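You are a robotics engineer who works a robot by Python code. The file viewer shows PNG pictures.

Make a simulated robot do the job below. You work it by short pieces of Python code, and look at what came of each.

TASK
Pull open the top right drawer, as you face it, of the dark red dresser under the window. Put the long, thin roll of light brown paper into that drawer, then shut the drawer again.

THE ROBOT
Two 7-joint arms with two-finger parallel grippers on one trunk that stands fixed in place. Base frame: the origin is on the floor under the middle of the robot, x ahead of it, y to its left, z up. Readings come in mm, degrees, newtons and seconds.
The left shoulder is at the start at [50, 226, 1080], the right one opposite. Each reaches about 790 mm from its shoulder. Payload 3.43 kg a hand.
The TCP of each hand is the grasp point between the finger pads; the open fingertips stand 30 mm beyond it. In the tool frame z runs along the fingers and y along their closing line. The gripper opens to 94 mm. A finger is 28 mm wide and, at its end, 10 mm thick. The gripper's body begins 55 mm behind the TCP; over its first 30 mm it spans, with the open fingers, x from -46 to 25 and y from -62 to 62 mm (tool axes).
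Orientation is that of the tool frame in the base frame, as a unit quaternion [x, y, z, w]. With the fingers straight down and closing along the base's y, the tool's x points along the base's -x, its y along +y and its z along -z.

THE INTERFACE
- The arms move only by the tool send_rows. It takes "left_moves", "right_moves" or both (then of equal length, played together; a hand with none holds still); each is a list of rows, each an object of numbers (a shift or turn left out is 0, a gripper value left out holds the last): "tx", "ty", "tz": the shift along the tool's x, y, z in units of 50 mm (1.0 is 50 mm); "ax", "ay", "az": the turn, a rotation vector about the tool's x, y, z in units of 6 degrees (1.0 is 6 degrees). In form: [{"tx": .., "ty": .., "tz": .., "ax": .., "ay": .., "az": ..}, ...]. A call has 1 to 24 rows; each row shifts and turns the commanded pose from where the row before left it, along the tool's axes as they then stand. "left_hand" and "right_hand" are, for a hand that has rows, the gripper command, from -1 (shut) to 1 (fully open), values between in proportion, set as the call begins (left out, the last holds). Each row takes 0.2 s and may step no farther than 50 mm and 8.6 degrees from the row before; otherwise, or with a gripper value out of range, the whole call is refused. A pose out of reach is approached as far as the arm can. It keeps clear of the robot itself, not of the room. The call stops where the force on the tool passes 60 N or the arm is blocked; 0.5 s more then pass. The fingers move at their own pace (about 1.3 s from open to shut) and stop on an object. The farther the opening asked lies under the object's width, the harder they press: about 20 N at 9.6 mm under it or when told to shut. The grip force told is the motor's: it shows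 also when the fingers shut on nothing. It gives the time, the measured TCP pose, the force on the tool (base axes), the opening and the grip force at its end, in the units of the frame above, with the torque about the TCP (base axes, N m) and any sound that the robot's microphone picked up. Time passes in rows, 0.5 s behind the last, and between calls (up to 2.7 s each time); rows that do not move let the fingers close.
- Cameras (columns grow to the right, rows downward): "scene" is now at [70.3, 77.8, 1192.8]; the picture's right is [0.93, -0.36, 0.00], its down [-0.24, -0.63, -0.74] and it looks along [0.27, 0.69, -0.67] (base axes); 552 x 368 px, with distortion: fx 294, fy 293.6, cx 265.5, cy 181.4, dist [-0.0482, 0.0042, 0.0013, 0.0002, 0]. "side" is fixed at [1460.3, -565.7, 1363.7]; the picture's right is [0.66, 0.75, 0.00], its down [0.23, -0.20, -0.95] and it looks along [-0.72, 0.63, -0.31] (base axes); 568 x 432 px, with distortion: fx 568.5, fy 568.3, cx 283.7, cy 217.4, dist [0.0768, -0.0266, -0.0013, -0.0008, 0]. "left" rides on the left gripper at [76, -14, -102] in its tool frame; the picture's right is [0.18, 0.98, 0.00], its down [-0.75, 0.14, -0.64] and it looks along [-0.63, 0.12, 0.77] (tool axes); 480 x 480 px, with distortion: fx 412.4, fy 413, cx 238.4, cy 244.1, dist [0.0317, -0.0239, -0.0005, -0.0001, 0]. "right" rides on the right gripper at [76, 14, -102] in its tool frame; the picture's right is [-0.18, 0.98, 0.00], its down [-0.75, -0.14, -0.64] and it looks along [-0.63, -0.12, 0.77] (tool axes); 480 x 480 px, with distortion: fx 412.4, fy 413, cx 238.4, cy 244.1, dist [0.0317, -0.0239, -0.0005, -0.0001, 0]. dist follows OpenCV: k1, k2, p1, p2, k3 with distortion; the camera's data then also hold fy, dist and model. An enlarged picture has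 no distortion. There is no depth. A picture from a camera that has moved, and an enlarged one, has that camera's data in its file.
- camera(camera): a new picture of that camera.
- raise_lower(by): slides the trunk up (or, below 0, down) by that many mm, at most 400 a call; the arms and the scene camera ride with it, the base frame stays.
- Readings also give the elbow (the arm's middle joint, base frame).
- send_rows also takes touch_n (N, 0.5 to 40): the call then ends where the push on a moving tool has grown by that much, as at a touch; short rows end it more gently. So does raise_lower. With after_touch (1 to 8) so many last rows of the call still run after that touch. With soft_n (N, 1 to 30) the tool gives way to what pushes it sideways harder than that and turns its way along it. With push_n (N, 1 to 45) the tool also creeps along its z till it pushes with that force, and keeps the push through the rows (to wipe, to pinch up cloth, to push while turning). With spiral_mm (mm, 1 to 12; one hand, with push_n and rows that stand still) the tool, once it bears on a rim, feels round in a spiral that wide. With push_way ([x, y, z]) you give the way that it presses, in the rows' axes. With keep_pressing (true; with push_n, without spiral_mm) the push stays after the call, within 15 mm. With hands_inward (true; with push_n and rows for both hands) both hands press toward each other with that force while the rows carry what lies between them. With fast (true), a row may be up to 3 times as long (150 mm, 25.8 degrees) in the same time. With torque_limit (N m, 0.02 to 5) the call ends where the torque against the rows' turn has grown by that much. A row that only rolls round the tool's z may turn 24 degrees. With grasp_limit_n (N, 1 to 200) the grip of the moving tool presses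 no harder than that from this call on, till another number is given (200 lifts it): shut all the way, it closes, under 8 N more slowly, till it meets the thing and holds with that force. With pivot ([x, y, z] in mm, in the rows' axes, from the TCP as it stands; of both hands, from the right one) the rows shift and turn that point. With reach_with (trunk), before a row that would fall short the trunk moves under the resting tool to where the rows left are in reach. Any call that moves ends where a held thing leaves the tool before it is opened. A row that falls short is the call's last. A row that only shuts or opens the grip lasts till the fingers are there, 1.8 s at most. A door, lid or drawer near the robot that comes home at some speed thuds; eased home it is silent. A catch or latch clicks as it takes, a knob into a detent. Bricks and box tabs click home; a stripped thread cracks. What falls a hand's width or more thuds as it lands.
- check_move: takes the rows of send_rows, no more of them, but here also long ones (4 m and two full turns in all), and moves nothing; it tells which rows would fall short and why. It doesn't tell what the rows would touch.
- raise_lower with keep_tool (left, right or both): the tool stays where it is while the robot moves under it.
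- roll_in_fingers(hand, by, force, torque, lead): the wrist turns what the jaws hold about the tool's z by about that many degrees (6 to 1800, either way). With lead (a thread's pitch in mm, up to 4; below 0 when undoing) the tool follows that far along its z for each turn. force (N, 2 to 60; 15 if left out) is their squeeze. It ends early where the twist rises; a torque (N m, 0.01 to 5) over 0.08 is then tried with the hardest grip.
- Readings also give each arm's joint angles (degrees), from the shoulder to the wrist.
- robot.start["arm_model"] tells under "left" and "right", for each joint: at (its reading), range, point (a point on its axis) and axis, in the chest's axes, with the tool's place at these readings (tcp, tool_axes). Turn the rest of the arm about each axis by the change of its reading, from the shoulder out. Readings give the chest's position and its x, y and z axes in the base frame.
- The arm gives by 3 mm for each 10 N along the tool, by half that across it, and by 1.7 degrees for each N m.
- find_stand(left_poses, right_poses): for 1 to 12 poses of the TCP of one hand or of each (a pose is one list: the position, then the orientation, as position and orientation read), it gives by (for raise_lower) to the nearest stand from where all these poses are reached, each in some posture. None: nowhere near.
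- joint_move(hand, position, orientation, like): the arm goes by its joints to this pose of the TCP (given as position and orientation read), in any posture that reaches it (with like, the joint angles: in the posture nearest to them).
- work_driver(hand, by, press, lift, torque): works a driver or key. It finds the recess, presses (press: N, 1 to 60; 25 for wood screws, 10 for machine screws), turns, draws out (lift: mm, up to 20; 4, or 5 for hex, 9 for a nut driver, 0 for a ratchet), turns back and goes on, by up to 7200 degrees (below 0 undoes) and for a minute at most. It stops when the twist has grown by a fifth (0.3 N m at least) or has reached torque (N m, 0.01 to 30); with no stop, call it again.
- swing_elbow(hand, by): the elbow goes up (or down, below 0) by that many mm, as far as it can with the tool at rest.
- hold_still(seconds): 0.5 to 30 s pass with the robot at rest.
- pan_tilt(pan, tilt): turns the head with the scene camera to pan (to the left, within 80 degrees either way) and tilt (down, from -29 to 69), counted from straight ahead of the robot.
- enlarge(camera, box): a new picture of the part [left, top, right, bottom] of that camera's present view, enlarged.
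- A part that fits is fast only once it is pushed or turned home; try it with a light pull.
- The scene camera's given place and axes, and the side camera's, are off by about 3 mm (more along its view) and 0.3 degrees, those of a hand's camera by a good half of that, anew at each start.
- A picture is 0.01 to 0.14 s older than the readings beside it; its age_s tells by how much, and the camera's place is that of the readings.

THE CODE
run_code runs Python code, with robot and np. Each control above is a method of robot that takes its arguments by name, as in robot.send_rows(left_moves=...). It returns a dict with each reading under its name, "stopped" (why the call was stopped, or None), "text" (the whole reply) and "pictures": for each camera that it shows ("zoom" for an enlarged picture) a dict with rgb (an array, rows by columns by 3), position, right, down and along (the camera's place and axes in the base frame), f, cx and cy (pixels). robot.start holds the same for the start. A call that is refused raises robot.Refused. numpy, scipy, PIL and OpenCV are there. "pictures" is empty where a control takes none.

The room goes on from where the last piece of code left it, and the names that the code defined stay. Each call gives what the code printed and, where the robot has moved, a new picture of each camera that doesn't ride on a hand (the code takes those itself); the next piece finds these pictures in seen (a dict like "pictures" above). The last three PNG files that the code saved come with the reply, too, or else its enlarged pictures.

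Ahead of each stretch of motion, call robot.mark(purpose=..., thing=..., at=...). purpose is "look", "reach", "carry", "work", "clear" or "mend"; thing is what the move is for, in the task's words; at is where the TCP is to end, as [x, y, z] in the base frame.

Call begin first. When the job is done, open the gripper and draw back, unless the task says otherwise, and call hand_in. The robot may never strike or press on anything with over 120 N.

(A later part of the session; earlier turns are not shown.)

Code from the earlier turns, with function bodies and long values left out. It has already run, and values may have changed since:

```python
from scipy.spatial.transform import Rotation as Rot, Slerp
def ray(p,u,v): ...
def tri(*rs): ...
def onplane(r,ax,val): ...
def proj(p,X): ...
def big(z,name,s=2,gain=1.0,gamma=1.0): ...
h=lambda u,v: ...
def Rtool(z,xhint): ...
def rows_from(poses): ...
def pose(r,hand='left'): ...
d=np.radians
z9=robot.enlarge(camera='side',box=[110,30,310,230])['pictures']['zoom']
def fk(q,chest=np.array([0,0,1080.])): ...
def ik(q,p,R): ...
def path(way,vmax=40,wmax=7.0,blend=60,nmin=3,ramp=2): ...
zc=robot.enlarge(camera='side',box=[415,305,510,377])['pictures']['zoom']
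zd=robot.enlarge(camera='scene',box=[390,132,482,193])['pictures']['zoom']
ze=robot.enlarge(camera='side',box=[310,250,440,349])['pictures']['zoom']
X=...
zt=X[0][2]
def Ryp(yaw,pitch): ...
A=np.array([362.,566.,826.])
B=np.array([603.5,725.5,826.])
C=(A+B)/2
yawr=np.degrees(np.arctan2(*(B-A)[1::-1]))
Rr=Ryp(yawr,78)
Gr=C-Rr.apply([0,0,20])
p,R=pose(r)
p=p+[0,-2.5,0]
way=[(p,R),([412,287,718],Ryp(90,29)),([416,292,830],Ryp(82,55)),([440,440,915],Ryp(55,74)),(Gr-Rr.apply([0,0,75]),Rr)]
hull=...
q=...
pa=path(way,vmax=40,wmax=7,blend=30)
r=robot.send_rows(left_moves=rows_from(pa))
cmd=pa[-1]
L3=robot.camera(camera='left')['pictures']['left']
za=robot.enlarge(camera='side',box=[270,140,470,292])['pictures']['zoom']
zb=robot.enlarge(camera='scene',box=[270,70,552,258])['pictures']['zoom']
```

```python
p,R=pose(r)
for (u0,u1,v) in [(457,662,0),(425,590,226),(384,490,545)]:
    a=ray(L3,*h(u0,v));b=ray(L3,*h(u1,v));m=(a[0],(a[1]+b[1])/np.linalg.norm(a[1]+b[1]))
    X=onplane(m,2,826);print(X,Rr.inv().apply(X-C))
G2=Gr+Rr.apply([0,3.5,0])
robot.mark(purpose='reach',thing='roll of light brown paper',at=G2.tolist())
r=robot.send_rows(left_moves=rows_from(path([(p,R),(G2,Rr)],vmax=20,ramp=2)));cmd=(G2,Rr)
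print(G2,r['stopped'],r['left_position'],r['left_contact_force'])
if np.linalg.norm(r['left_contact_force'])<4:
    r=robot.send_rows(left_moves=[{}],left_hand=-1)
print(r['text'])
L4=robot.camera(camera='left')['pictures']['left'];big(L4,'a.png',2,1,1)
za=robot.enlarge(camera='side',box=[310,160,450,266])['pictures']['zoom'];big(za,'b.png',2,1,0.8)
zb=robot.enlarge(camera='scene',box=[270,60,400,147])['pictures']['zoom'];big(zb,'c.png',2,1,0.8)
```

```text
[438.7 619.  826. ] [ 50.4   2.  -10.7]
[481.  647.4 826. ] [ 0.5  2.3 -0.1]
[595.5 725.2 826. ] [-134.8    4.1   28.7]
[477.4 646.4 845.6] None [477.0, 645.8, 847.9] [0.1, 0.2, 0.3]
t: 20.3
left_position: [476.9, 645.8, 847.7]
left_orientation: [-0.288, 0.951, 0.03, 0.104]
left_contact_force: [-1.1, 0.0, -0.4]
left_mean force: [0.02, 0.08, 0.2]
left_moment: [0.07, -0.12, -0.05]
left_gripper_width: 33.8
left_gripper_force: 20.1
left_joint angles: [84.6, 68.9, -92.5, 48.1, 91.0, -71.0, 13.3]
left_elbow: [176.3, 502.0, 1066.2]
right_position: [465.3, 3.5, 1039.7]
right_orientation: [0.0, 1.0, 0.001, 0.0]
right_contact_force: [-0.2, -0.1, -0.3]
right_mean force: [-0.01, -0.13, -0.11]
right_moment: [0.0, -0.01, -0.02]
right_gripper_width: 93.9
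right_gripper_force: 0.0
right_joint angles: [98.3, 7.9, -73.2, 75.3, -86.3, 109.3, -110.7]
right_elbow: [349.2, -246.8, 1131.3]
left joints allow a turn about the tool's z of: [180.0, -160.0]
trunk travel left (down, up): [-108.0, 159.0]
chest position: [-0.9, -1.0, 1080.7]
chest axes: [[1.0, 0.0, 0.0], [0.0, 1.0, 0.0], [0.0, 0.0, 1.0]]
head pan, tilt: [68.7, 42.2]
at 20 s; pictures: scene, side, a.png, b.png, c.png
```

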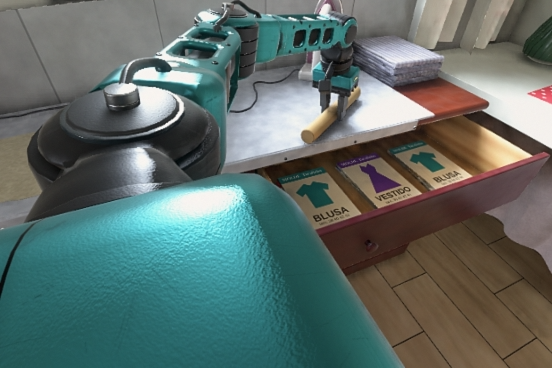

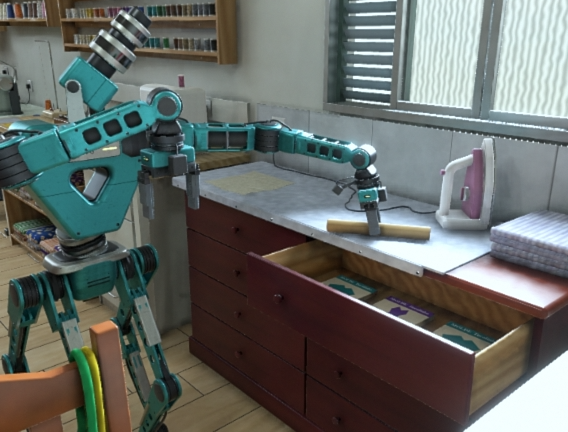

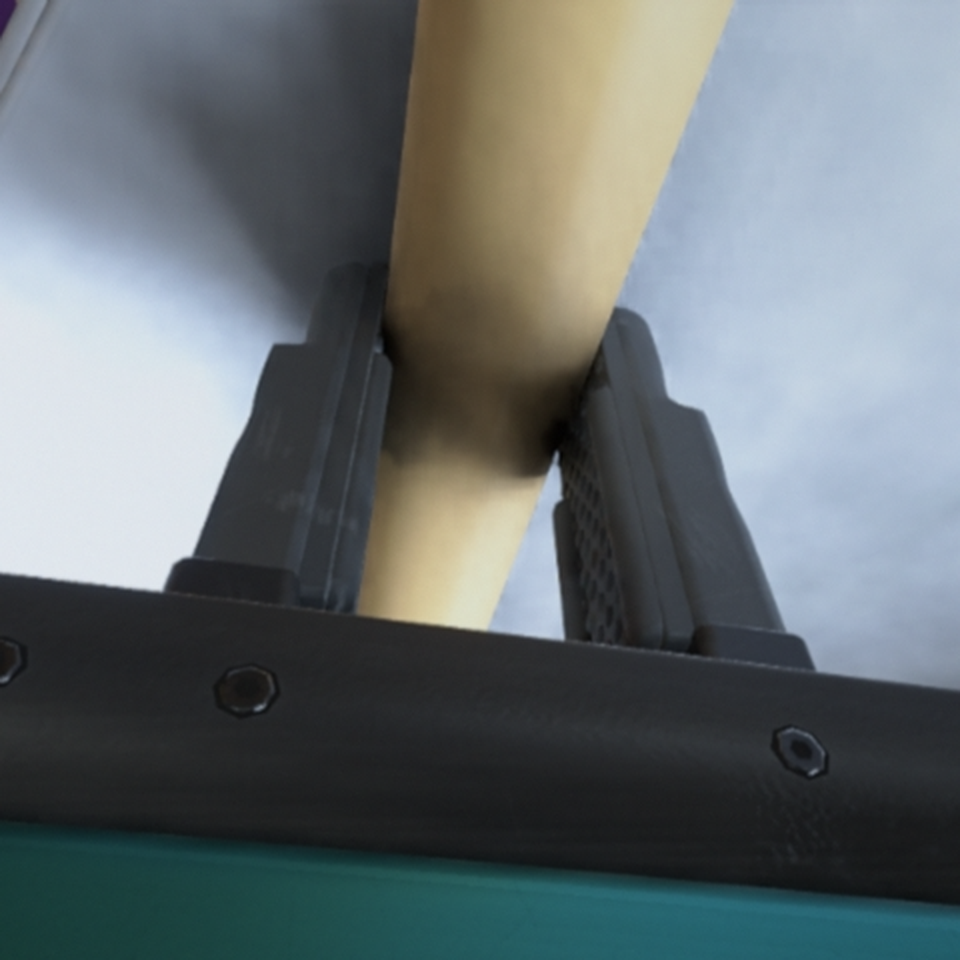

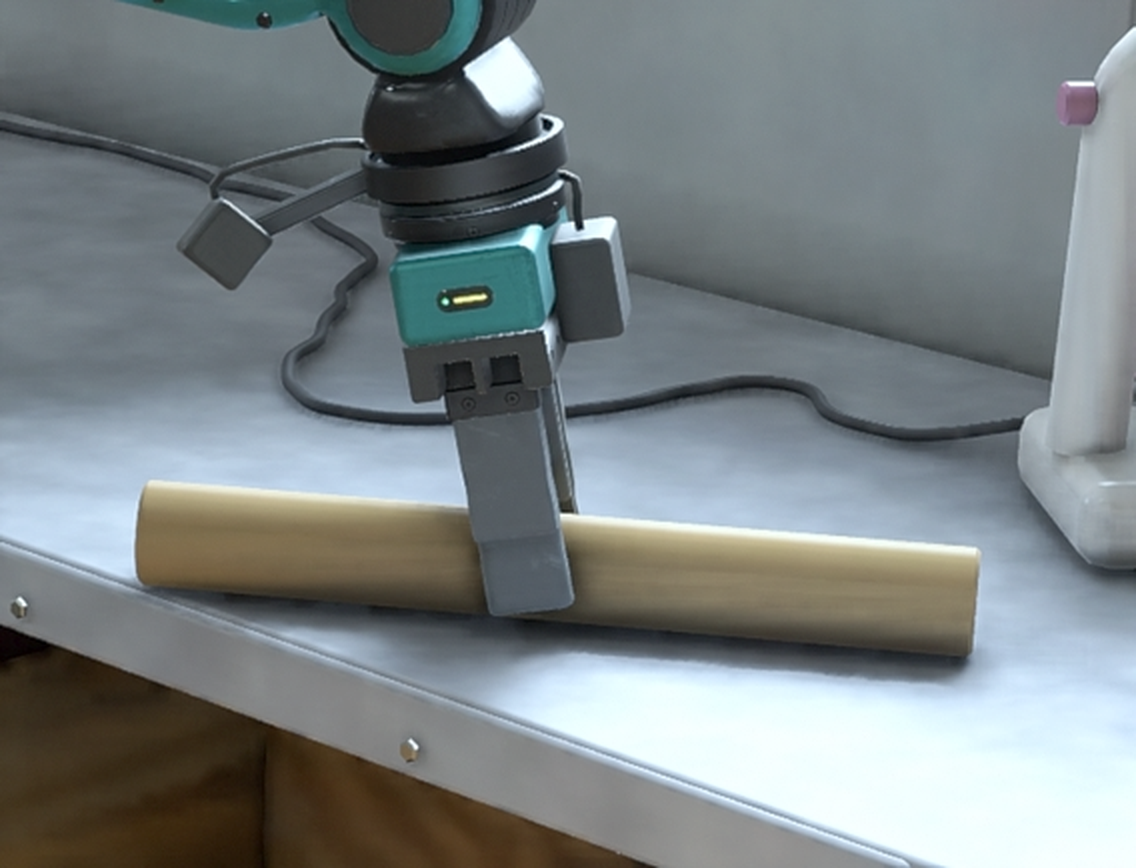

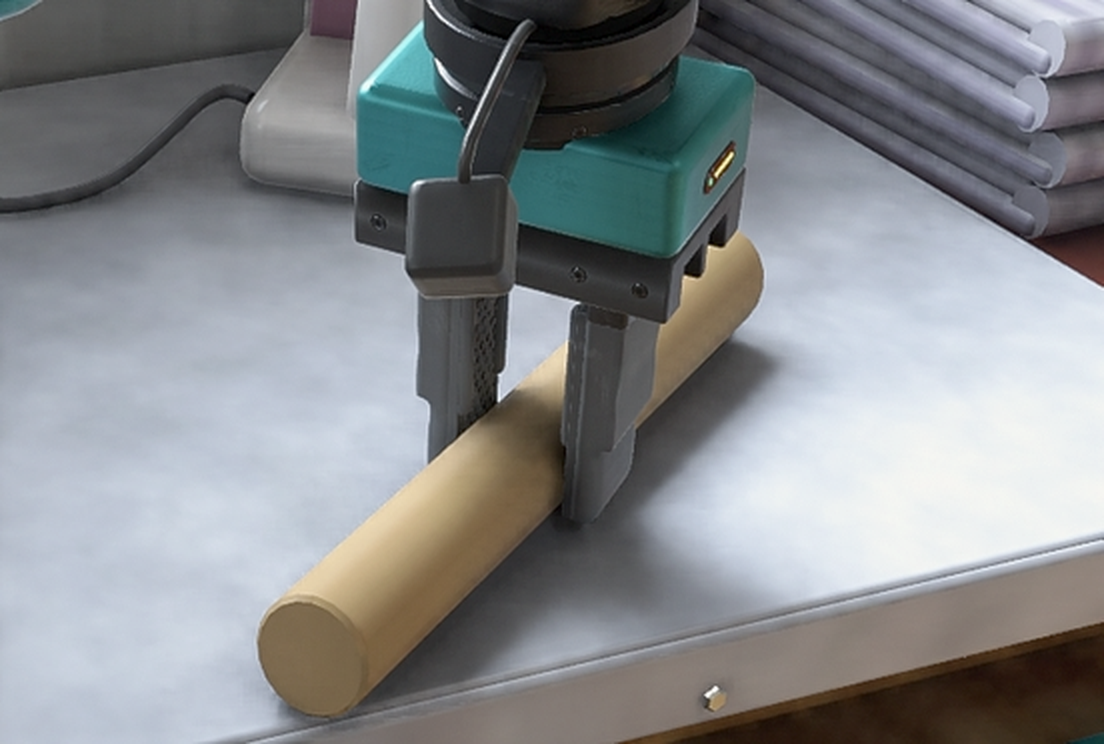

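```python
Rp=Rot.from_rotvec([d(-10),0,0])*Ryp(0,78)
over=np.array([496,424,800.])
pa=path([cmd,(G2+[0,-8,55],Rr),([494,440,895],Rp),(over,Rp)],vmax=30,wmax=5,blend=35)
rows=rows_from(pa)
c=robot.check_move(left_moves=rows_from(pa+[([496,420,655],Rp)]))['text'];print(len(rows),c)
ax=Rr.inv().apply(B-A)/np.linalg.norm(B-A)
for pp,RR in pa: print(pp,pp+RR.apply([0,0,21]-145*ax),pp+RR.apply([0,0,21]+145*ax))
if 'every row' in c:
    robot.mark(purpose='carry',thing='roll of light brown paper',at=over.tolist())
    r=robot.send_rows(left_moves=rows);cmd=pa[-1]
    print(r['text'])
    L5=robot.camera(camera='left')['pictures']['left'];big(L5,'a.png',2,1,0.7)
    za=robot.enlarge(camera='side',box=[230,170,450,337])['pictures']['zoom'];big(za,'b.png',2,1,0.8)
    zb=robot.enlarge(camera='scene',box=[270,70,552,258])['pictures']['zoom'];big(zb,'c.png',2,1,0.7)
```

```text
15 every row is in reach
[477.4 646.4 845.6] [360.  568.9 825. ] [602.  728.7 825. ]
[477.4 645.  854.7] [360.  567.5 834.2] [602.  727.4 834.2]
[477.4 642.4 873.1] [360.  564.9 852.5] [602.  724.7 852.5]
[478.1 630.9 891.1] [358.8 556.3 870.8] [604.9 709.8 870.2]
[479.6 611.5 899.2] [356.6 543.1 879.5] [610.5 683.3 877.8]
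[481.8 585.7 899.1] [354.1 526.3 880. ] [617.8 646.9 877.1]
[484.  559.4 898.3] [352.2 509.6 879.6] [624.5 609.3 876. ]
[486.2 533.  897.6] [351.1 493.1 879. ] [630.3 571.5 875.2]
[488.4 506.7 896.9] [350.7 476.9 878.1] [635.1 533.4 874.8]
[490.6 480.3 896.1] [351.1 460.9 877. ] [639.1 495.1 874.6]
[492.6 456.7 892.1] [352.3 446.3 872.4] [641.9 461.  871.2]
[494.  441.  878.3] [353.4 435.9 858.2] [643.4 439.1 857.9]
[494.8 433.2 854.8] [354.2 429.7 834.5] [644.2 429.7 834.5]
[495.4 428.6 827.4] [354.8 425.  807.2] [644.8 425.  807.2]
[495.8 425.5 809.1] [355.2 422.  788.9] [645.2 422.  788.9]
[496. 424. 800.] [355.4 420.4 779.8] [645.4 420.4 779.8]
t: 23.8
left_position: [495.4, 423.7, 802.1]
left_orientation: [-0.012, 0.991, -0.086, 0.106]
left_contact_force: [-0.2, -0.1, -1.0]
left_moment: [0.0, 0.01, 0.01]
left_gripper_width: 33.7
left_gripper_force: 19.8
left_joint angles: [80.3, 69.2, -95.0, 82.4, 95.8, -61.6, 12.1]
left_elbow: [171.6, 504.3, 1057.4]
right_position: [465.3, 3.5, 1039.7]
right_orientation: [0.0, 1.0, 0.001, 0.0]
right_contact_force: [0.0, 0.4, 0.0]
right_moment: [0.0, -0.02, 0.02]
right_gripper_width: 93.9
right_gripper_force: 0.0
right_joint angles: [98.3, 7.9, -73.2, 75.3, -86.3, 109.3, -110.7]
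right_elbow: [349.2, -246.8, 1131.3]
left joints allow a turn about the tool's z of: [180.0, -160.0]
trunk travel left (down, up): [-108.0, 159.0]
chest position: [-0.9, -0.9, 1080.4]
chest axes: [[1.0, 0.0, 0.0], [0.0, 1.0, -0.0001], [0.0, 0.0001, 1.0]]
head pan, tilt: [68.7, 42.2]
at 24 s; pictures: scene, side, a.png, b.png, c.png
```

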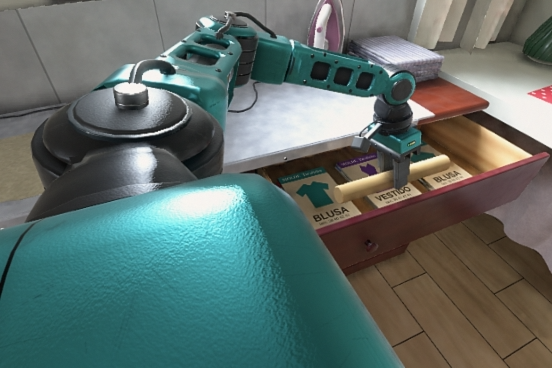

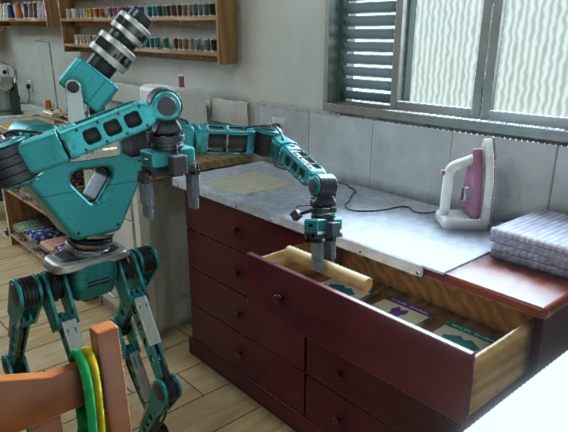

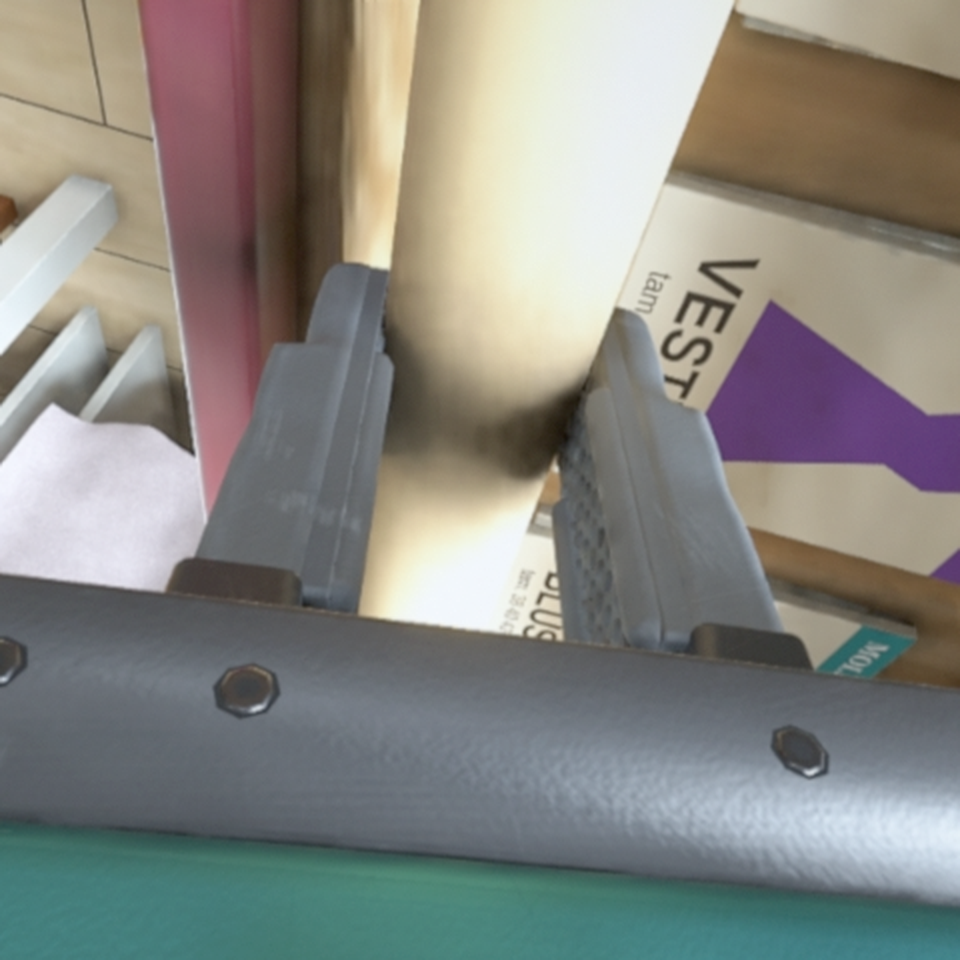

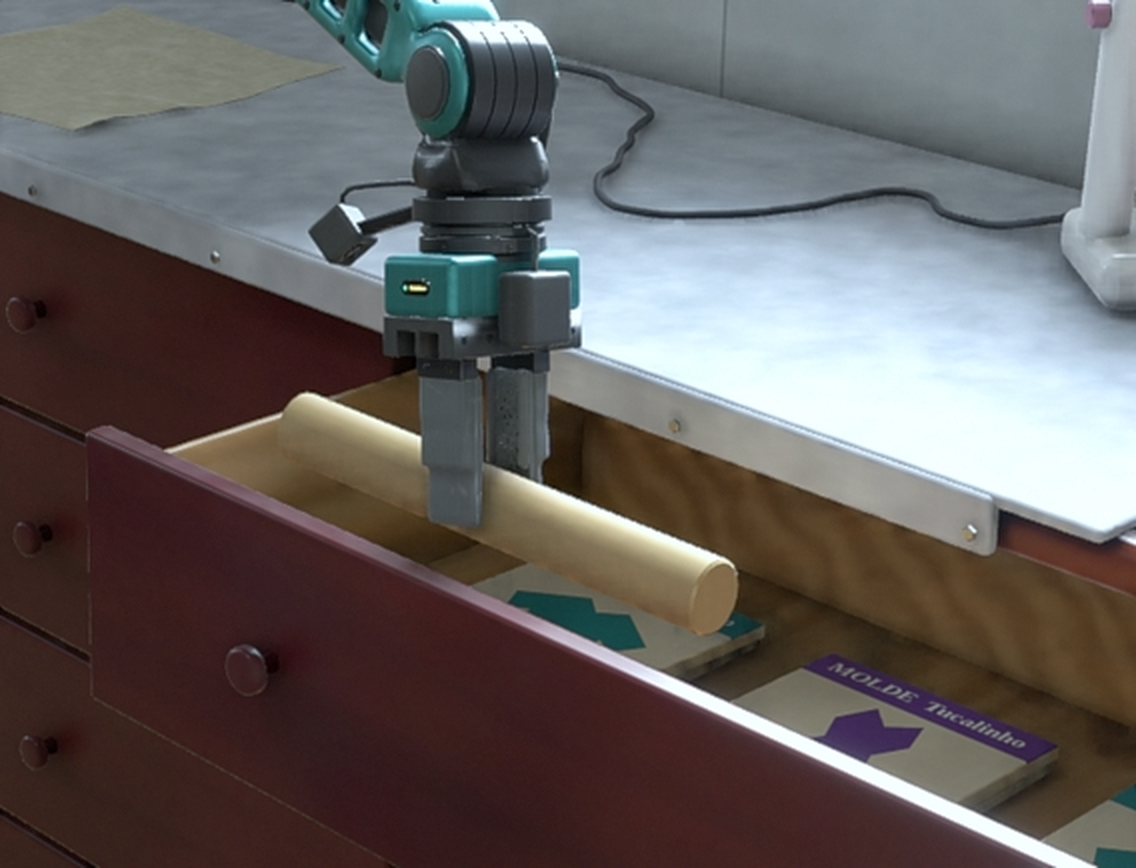

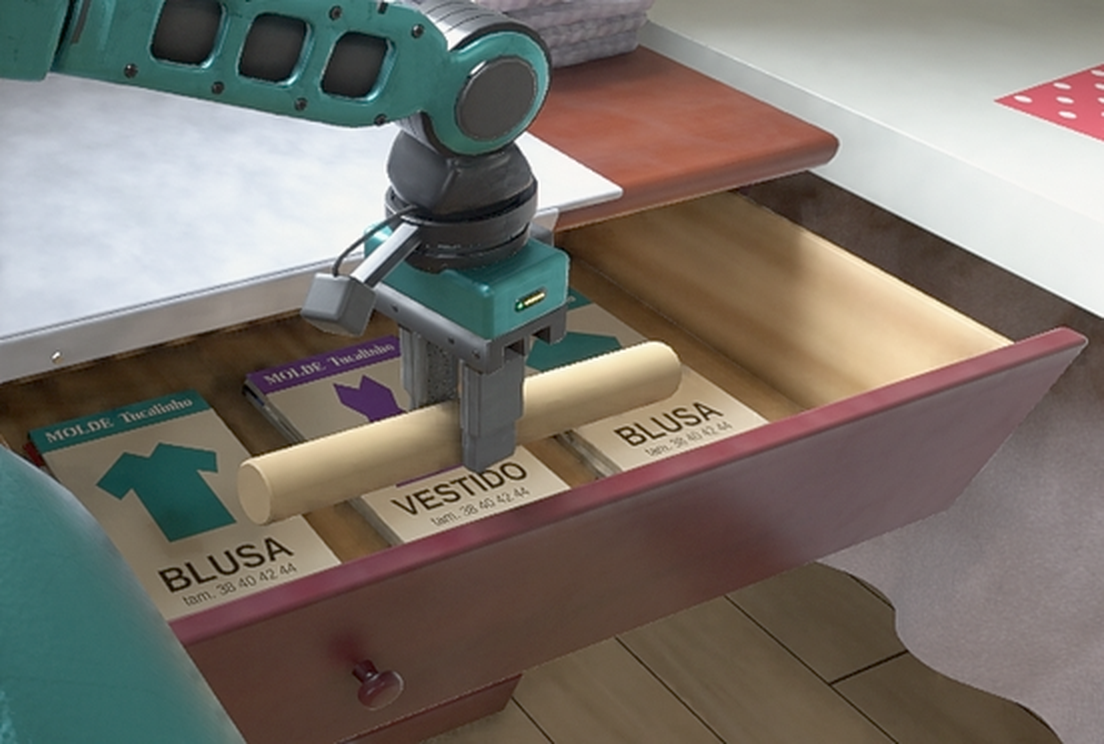

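```python
for n,a,z in [('front outer',(138,0),762),('front outer',(205,510),762),('front inner',(240,0),762),('front inner',(256,340),762),('box front?',(300,0),740),('box front?',(298,300),740),('floor edge',(352,20),615),('floor edge',(343,250),615),('stack1 corner',(737,12),631),('stack2 corner',(668,182),631),('stack3 far corner',(916,638),631),('stack1 lower',(745,28),618)]:
    print(n,onplane(ray(L5,*h(*a)),2,z))
for a in [(300,0),(298,300)]: print(onplane(ray(L5,*h(*a)),1,368))
print(tri(ray(L5,*h(916,638)),ray(zc,*h(436,199))))
print('roll end', onplane(ray(za,*h(717,598)),0,645),onplane(ray(zb,*h(254,494)),0,355))
zf=robot.enlarge(camera='left',box=[60,0,230,170])['pictures']['zoom'];big(zf,'a.png',2,1,0.8)
zg=robot.enlarge(camera='left',box=[290,0,460,170])['pictures']['zoom'];big(zg,'b.png',2,1,1)
```

```text
front outer [463.4 355.9 762. ]
front outer [595.9 356.4 762. ]
front inner [458.9 372.  762. ]
front inner [526.2 372.7 762. ]
box front? [466.4 373.6 740. ]
box front? [531.9 374.2 740. ]
floor edge [524.5 347.6 615. ]
floor edge [612.3 349.8 615. ]
stack1 corner [485.7 459.1 631. ]
stack2 corner [537.4 459.3 631. ]
stack3 far corner [732.7 665.2 631. ]
stack1 lower [493.4 464.9 618. ]
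[473.7 368.  723.9]
[548.2 368.  722. ]
(array([730.5, 663.2, 632. ]), [0.8, 0.8])
roll end [645.  421.3 779.3] [355.  410.6 782.6]
at 24 s; pictures: a.png, b.png
```

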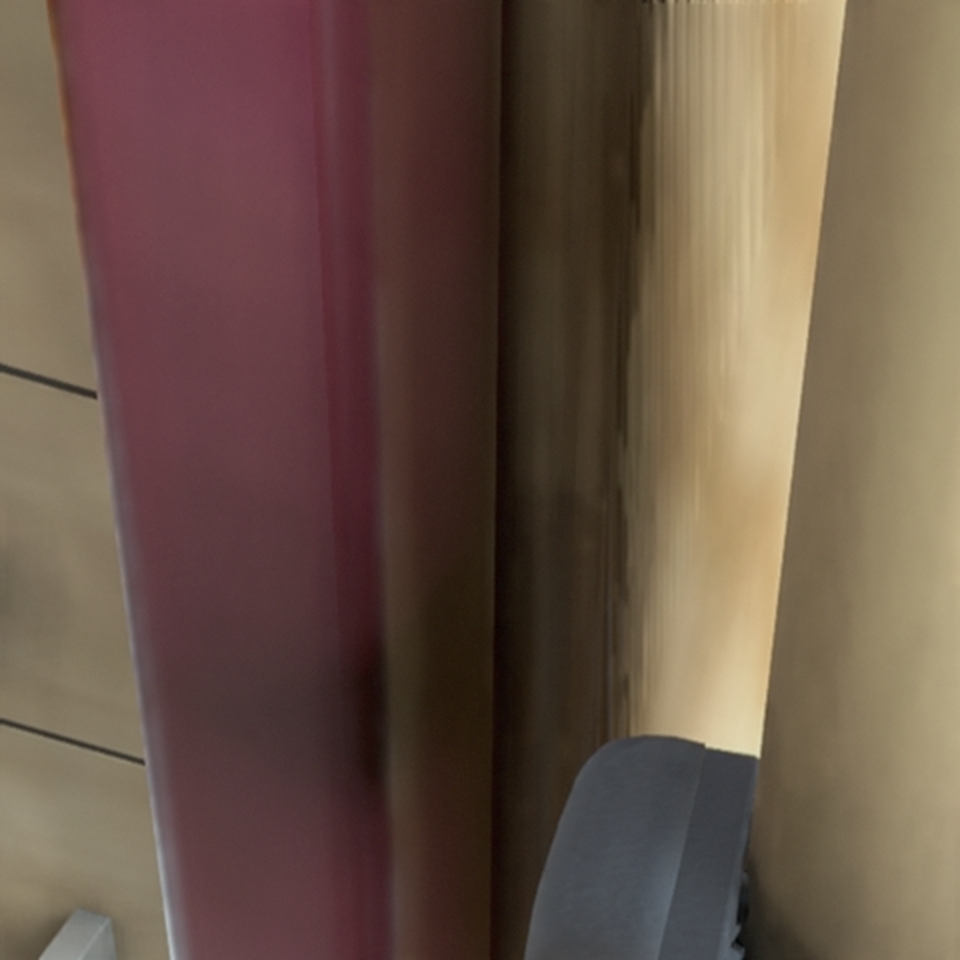

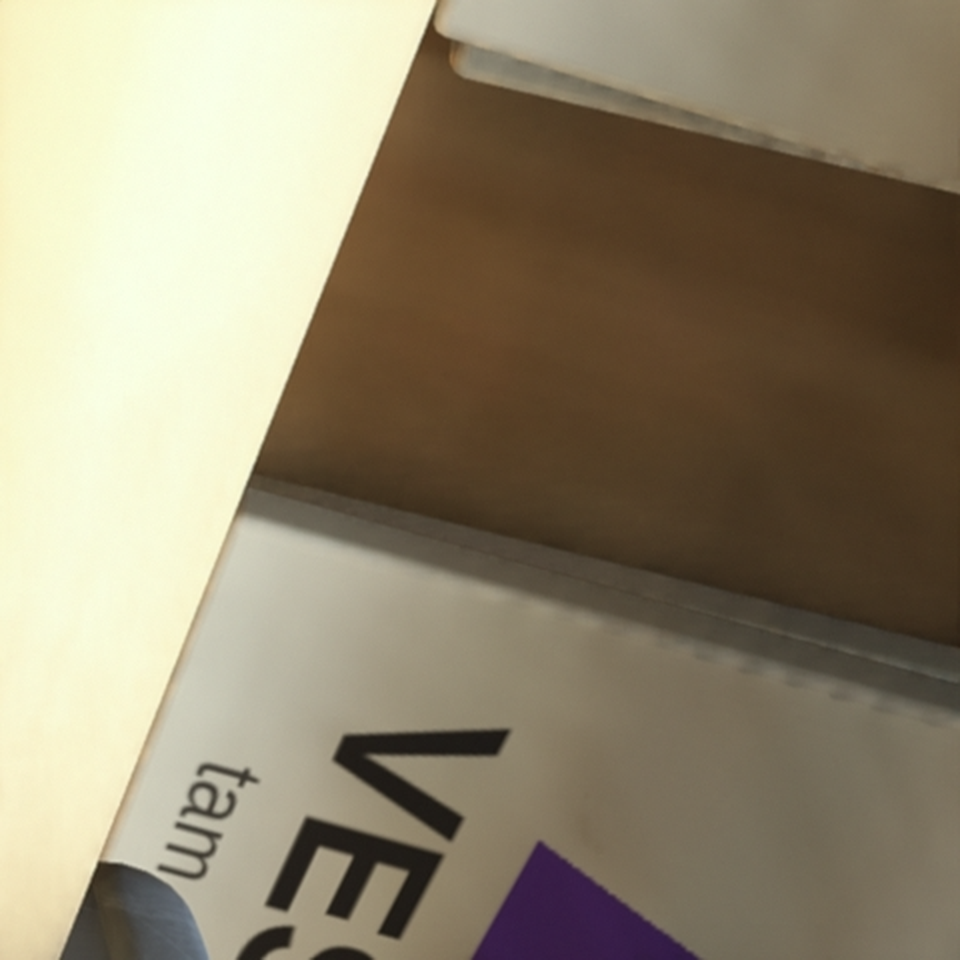

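```python
T=np.array([504,435,653.])
robot.mark(purpose='carry',thing='roll of light brown paper',at=T.tolist())
pa=path([cmd,([503,435,745],Rp),([504,435,672],Rp)],vmax=22,blend=20,ramp=1)
r=robot.send_rows(left_moves=rows_from(pa));cmd=pa[-1]
print(r['stopped'],r['left_position'],r['left_contact_force'],r['left_moment'])
if np.linalg.norm(r['left_contact_force'])<3.5:
    pa=path([cmd,([504,435,646],Rp)],vmax=2.6,ramp=0)
    r=robot.send_rows(left_moves=rows_from(pa),touch_n=2.5)
print(r['text'])
L6=robot.camera(camera='left')['pictures']['left'];big(L6,'a.png',2,1,0.8)
za=robot.enlarge(camera='side',box=[260,200,420,322])['pictures']['zoom'];big(za,'b.png',2,1,0.8)
```

```text
None [503.2, 436.7, 674.8] [-0.1, -0.5, -0.2] [-0.01, 0.02, 0.02]
t: 28.1
left_position: [504.3, 435.8, 653.0]
left_orientation: [-0.012, 0.99, -0.086, 0.107]
left_contact_force: [-0.6, 0.3, 0.4]
left_moment: [0.01, 0.0, -0.02]
left_gripper_width: 33.7
left_gripper_force: 20.0
left_joint angles: [63.3, 56.0, -96.8, 59.7, 103.9, -44.9, -2.2]
left_elbow: [215.1, 466.0, 994.5]
right_position: [465.2, 3.5, 1039.7]
right_orientation: [0.0, 1.0, 0.001, 0.0]
right_contact_force: [-0.1, 0.2, 0.1]
right_moment: [0.03, -0.02, 0.01]
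right_gripper_width: 93.9
right_gripper_force: 0.1
right_joint angles: [98.4, 7.9, -73.2, 75.2, -86.2, 109.4, -110.8]
right_elbow: [348.9, -246.3, 1129.4]
left joints allow a turn about the tool's z of: [170.0, -180.0]
trunk travel left (down, up): [-107.0, 159.0]
chest position: [-0.2, 1.1, 1080.3]
chest axes: [[1.0, 0.0, 0.0], [0.0, 1.0, 0.0], [0.0, 0.0, 1.0]]
head pan, tilt: [68.7, 42.2]
stopped in row 10 (left hand): the force on the tool changed by as much as was asked; the commanded pose now lies on the row's line, as far along as the tool got
at 28 s; pictures: scene, side, a.png, b.png
```

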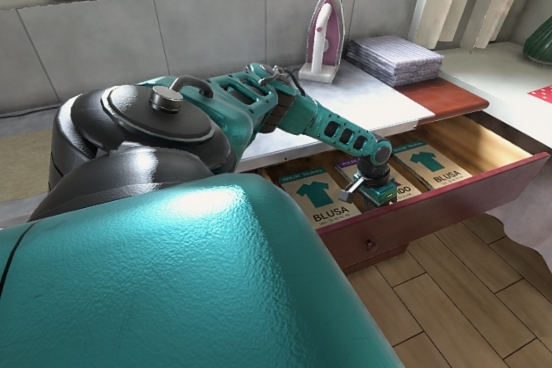

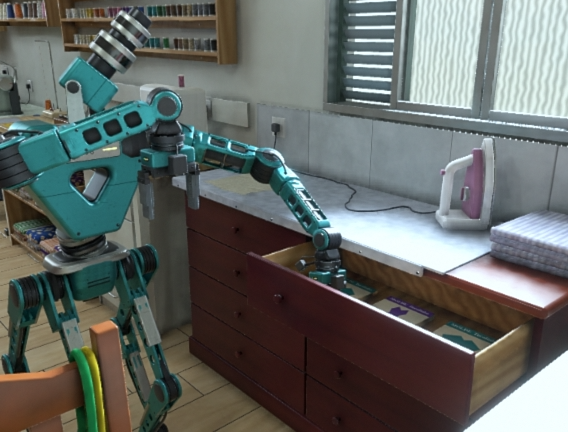

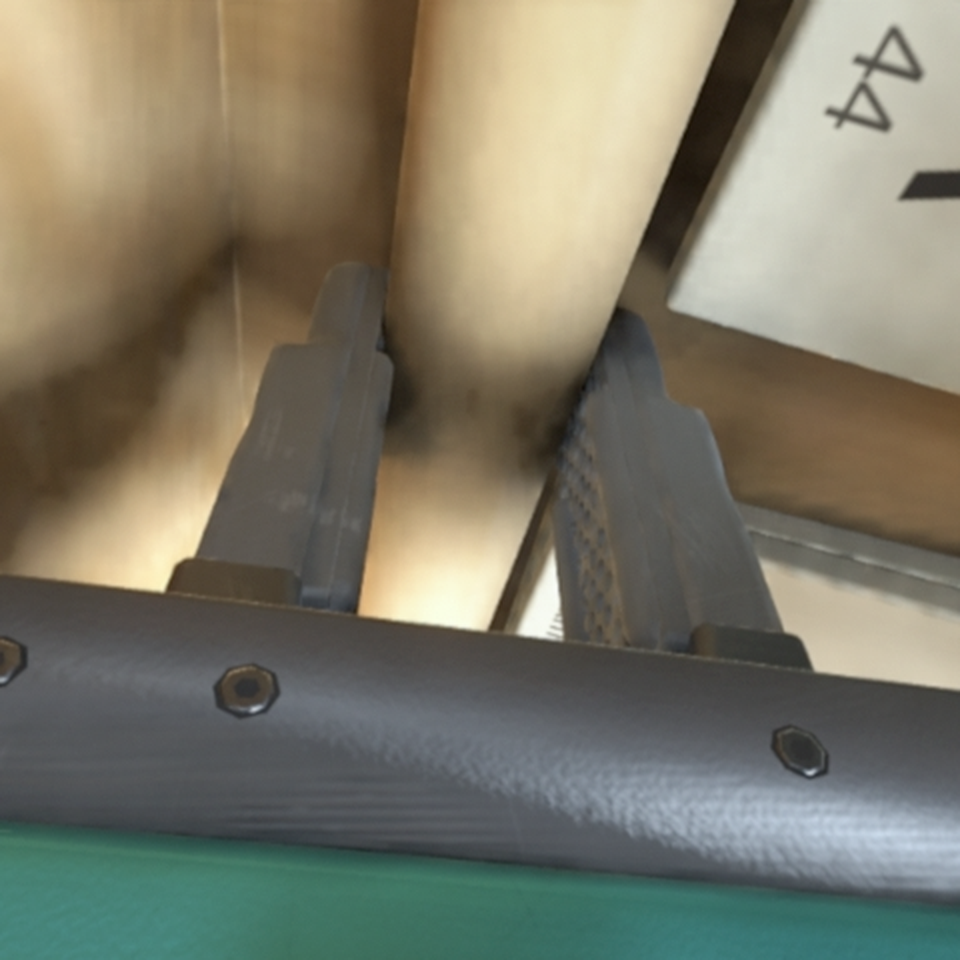

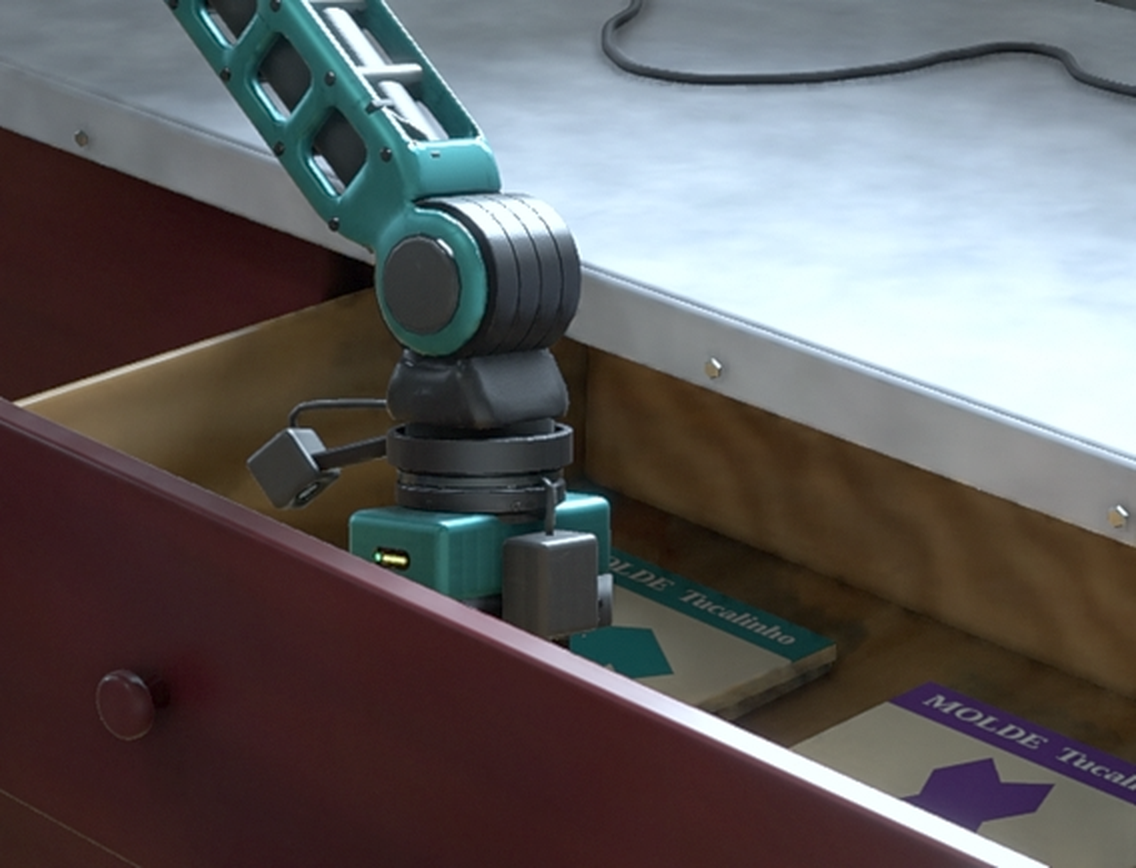

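```python
up=np.array([478,440,815.]);Ru=Ryp(8,78)
robot.mark(purpose='clear',thing='roll of light brown paper',at=up.tolist())
r=robot.send_rows(left_moves=[{}],left_hand=0.1)
print(r['left_position'],r['left_gripper_width'],r['left_contact_force'])
p=np.array([504,435,652.])
pa=path([(p,Rp),(p+Rp.apply([0,0,-60]),Rp),(up,Ru)],vmax=28,blend=20,ramp=2)
r=robot.send_rows(left_moves=rows_from(pa));cmd=pa[-1]
print(r['text'])
L7=robot.camera(camera='left')['pictures']['left'];big(L7,'a.png',2,1,0.8)
za=robot.enlarge(camera='side',box=[240,260,335,332])['pictures']['zoom'];big(za,'b.png',2,1,0.7)
print(proj(za,[407.4,573.2-244,683.3])*2+.5)
```

```text
[504.3, 435.8, 653.0] 51.5 [-1.3, -0.4, 0.0]
t: 30.7
left_position: [477.7, 441.2, 816.9]
left_orientation: [-0.071, 0.992, 0.007, 0.107]
left_contact_force: [-1.5, -0.6, 0.1]
left_moment: [0.0, 0.03, 0.04]
left_gripper_width: 51.5
left_gripper_force: 0.0
left_joint angles: [85.1, 72.3, -98.0, 90.9, 82.2, -66.5, 29.0]
left_elbow: [160.1, 510.0, 1065.1]
right_position: [465.3, 3.5, 1039.8]
right_orientation: [0.0, 1.0, 0.001, 0.0]
right_contact_force: [-0.5, 0.1, -0.3]
right_moment: [-0.01, 0.01, 0.04]
right_gripper_width: 93.9
right_gripper_force: 0.2
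right_joint angles: [98.4, 7.8, -73.2, 75.2, -86.2, 109.4, -110.8]
right_elbow: [348.9, -246.3, 1129.4]
left joints allow a turn about the tool's z of: [200.0, -140.0]
trunk travel left (down, up): [-107.0, 159.0]
chest position: [-0.2, 1.1, 1079.9]
chest axes: [[1.0, 0.0, 0.0], [0.0, 1.0, 0.0], [0.0, 0.0, 1.0]]
head pan, tilt: [68.7, 42.2]
[432.7 471.6]
at 31 s; pictures: scene, side, a.png, b.png
```

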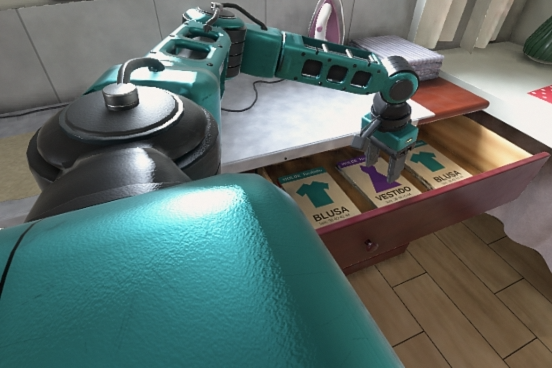

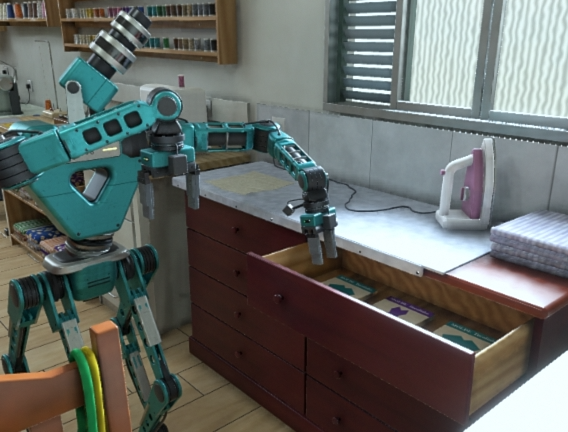

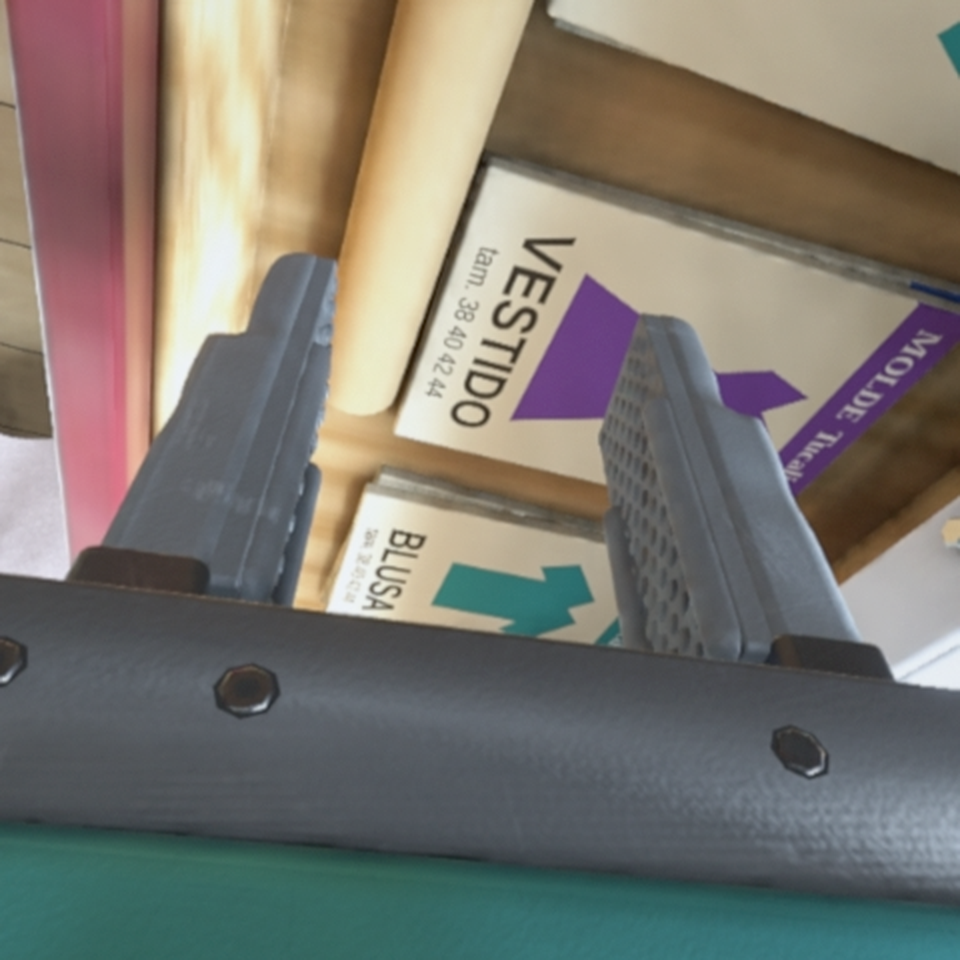

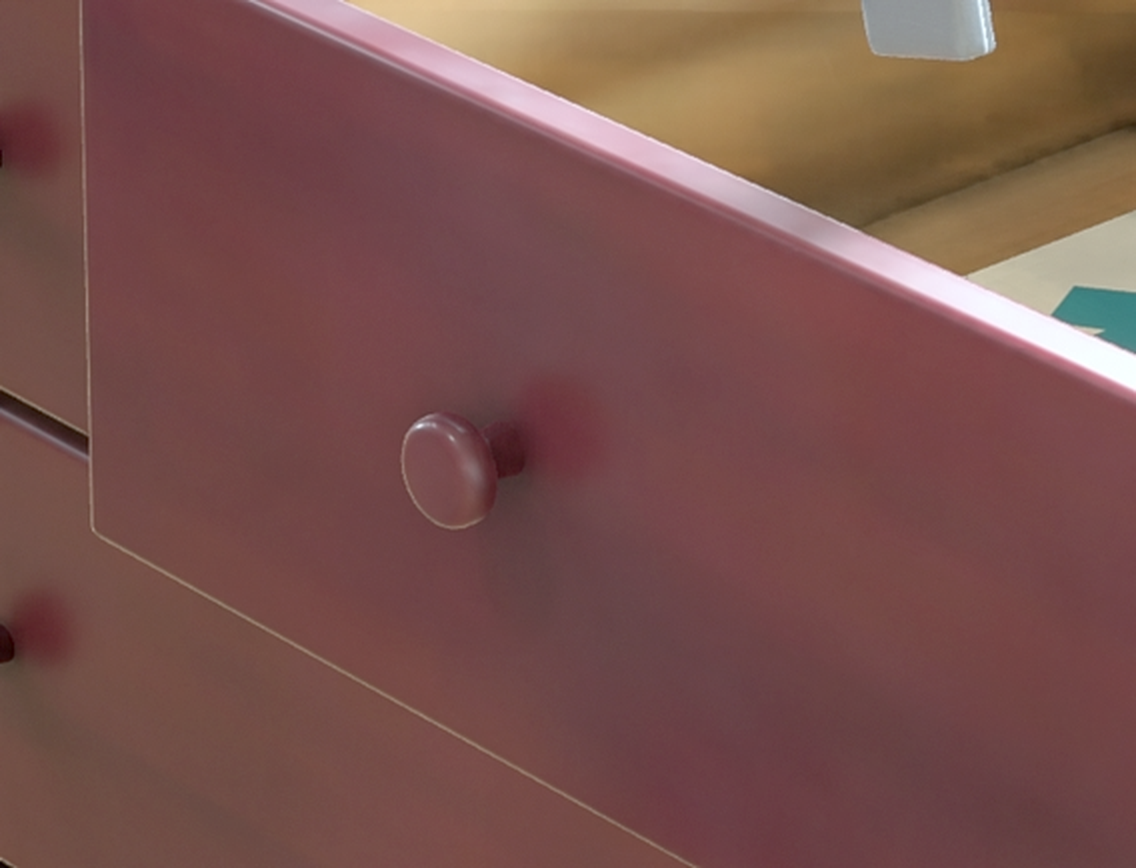

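```python
Rk2=Ryp(90,25);G3=np.array([412.5,312,689.])
way=[cmd,([420,305,822],Ryp(76,60)),([412.5,283,740],Ryp(90,35)),([412.5,287,700],Rk2),(G3,Rk2)]
pa=path(way,vmax=32,wmax=7,blend=20,ramp=2)
hull=np.array([[x,y,30] for x in(-14,14) for y in(-38,38)]+[[x,y,z] for x in(-46,25) for y in(-50,50) for z in(-55,-100)]+[[95,-14,-90]])
for pp,RR in pa:
    H=pp+RR.apply(hull);low=H[H[:,2]<775]
    print(pp,'minz %.0f'%H[:,2].min(),'maxy low',low[:,1].max().round() if len(low) else None)
c=robot.check_move(left_moves=rows_from(pa+[(G3+[0,245,0],Rk2)]))['text'];print(len(pa),c)
```

```text
[478. 440. 815.] minz 783 maxy low None
[476.1 435.7 815.2] minz 783 maxy low None
[472.4 427.  815.7] minz 783 maxy low None
[466.8 414.  816.3] minz 783 maxy low None
[461.3 401.  817. ] minz 783 maxy low None
[455.7 388.  817.7] minz 783 maxy low None
[450.1 375.  818.4] minz 784 maxy low None
[444.5 362.  819. ] minz 784 maxy low None
[438.9 349.  819.7] minz 785 maxy low None
[433.3 336.1 820.4] minz 786 maxy low None
[427.8 323.1 821.1] minz 787 maxy low None
[422.3 310.3 821.1] minz 788 maxy low None
[418.9 301.9 810.2] minz 777 maxy low None
[417.2 296.6 790.9] minz 758 maxy low 311.0
[415.4 291.5 771.5] minz 740 maxy low 326.0
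[413.6 286.3 752.2] minz 722 maxy low 320.0
[412.6 284.3 729.8] minz 698 maxy low 317.0
[412.5 289.8 704.8] minz 660 maxy low 323.0
[412.5 302.6 693.1] minz 645 maxy low 336.0
[412.5 312.  689. ] minz 641 maxy low 345.0
20 every row is in reach
at 31 s; pictures: scene, side
```

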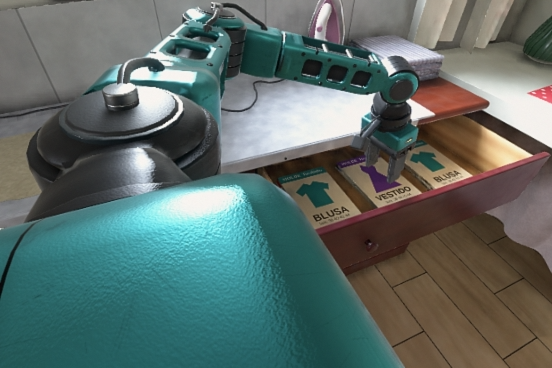

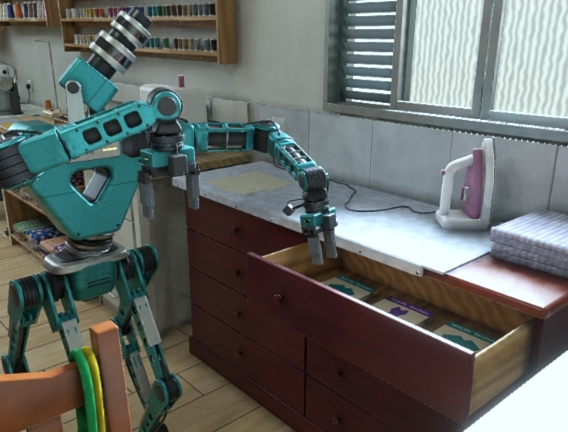

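```python
robot.mark(purpose='reach',thing='knob of the top right drawer',at=G3.tolist())
r=robot.send_rows(left_moves=rows_from(pa),left_hand=0.25);cmd=pa[-1]
print(r['stopped'],r['left_position'],r['left_contact_force'])
if not r['stopped'] and np.linalg.norm(np.array(r['left_position'])-[412.4,313.5,691])<6:
    r=robot.send_rows(left_moves=[{}],left_hand=-1)
print(r['text'])
L8=robot.camera(camera='left')['pictures']['left'];big(L8,'a.png',1,1,0.7)
```

```text
None [414.1, 311.2, 689.9] [-0.7, 0.5, -0.4]
t: 35.8
left_position: [411.0, 312.5, 690.0]
left_orientation: [0.598, -0.594, -0.383, -0.378]
left_contact_force: [-4.0, -0.4, 0.7]
left_mean force: [-1.26, -0.17, 0.51]
left_moment: [0.0, 0.05, 0.07]
left_gripper_width: 25.6
left_gripper_force: 20.2
left_joint angles: [66.1, 25.3, -116.5, 79.5, 48.0, -113.0, 160.0]
left_elbow: [305.5, 339.5, 954.9]
right_position: [465.1, 3.4, 1039.8]
right_orientation: [0.0, 1.0, 0.001, 0.0]
right_contact_force: [0.0, 0.1, 0.1]
right_mean force: [-0.16, -0.07, 0.08]
right_moment: [0.01, 0.02, 0.01]
right_gripper_width: 93.9
right_gripper_force: 0.1
right_joint angles: [98.4, 7.9, -73.2, 75.2, -86.2, 109.4, -110.8]
right_elbow: [348.9, -246.3, 1129.4]
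left joints allow a turn about the tool's z of: [340.0, -10.0]
trunk travel left (down, up): [-107.0, 159.0]
chest position: [-0.4, 1.1, 1080.2]
chest axes: [[1.0, 0.0, 0.0003], [0.0, 1.0, 0.0001], [-0.0003, -0.0001, 1.0]]
head pan, tilt: [68.7, 42.2]
at 36 s; pictures: scene, side, a.png
```

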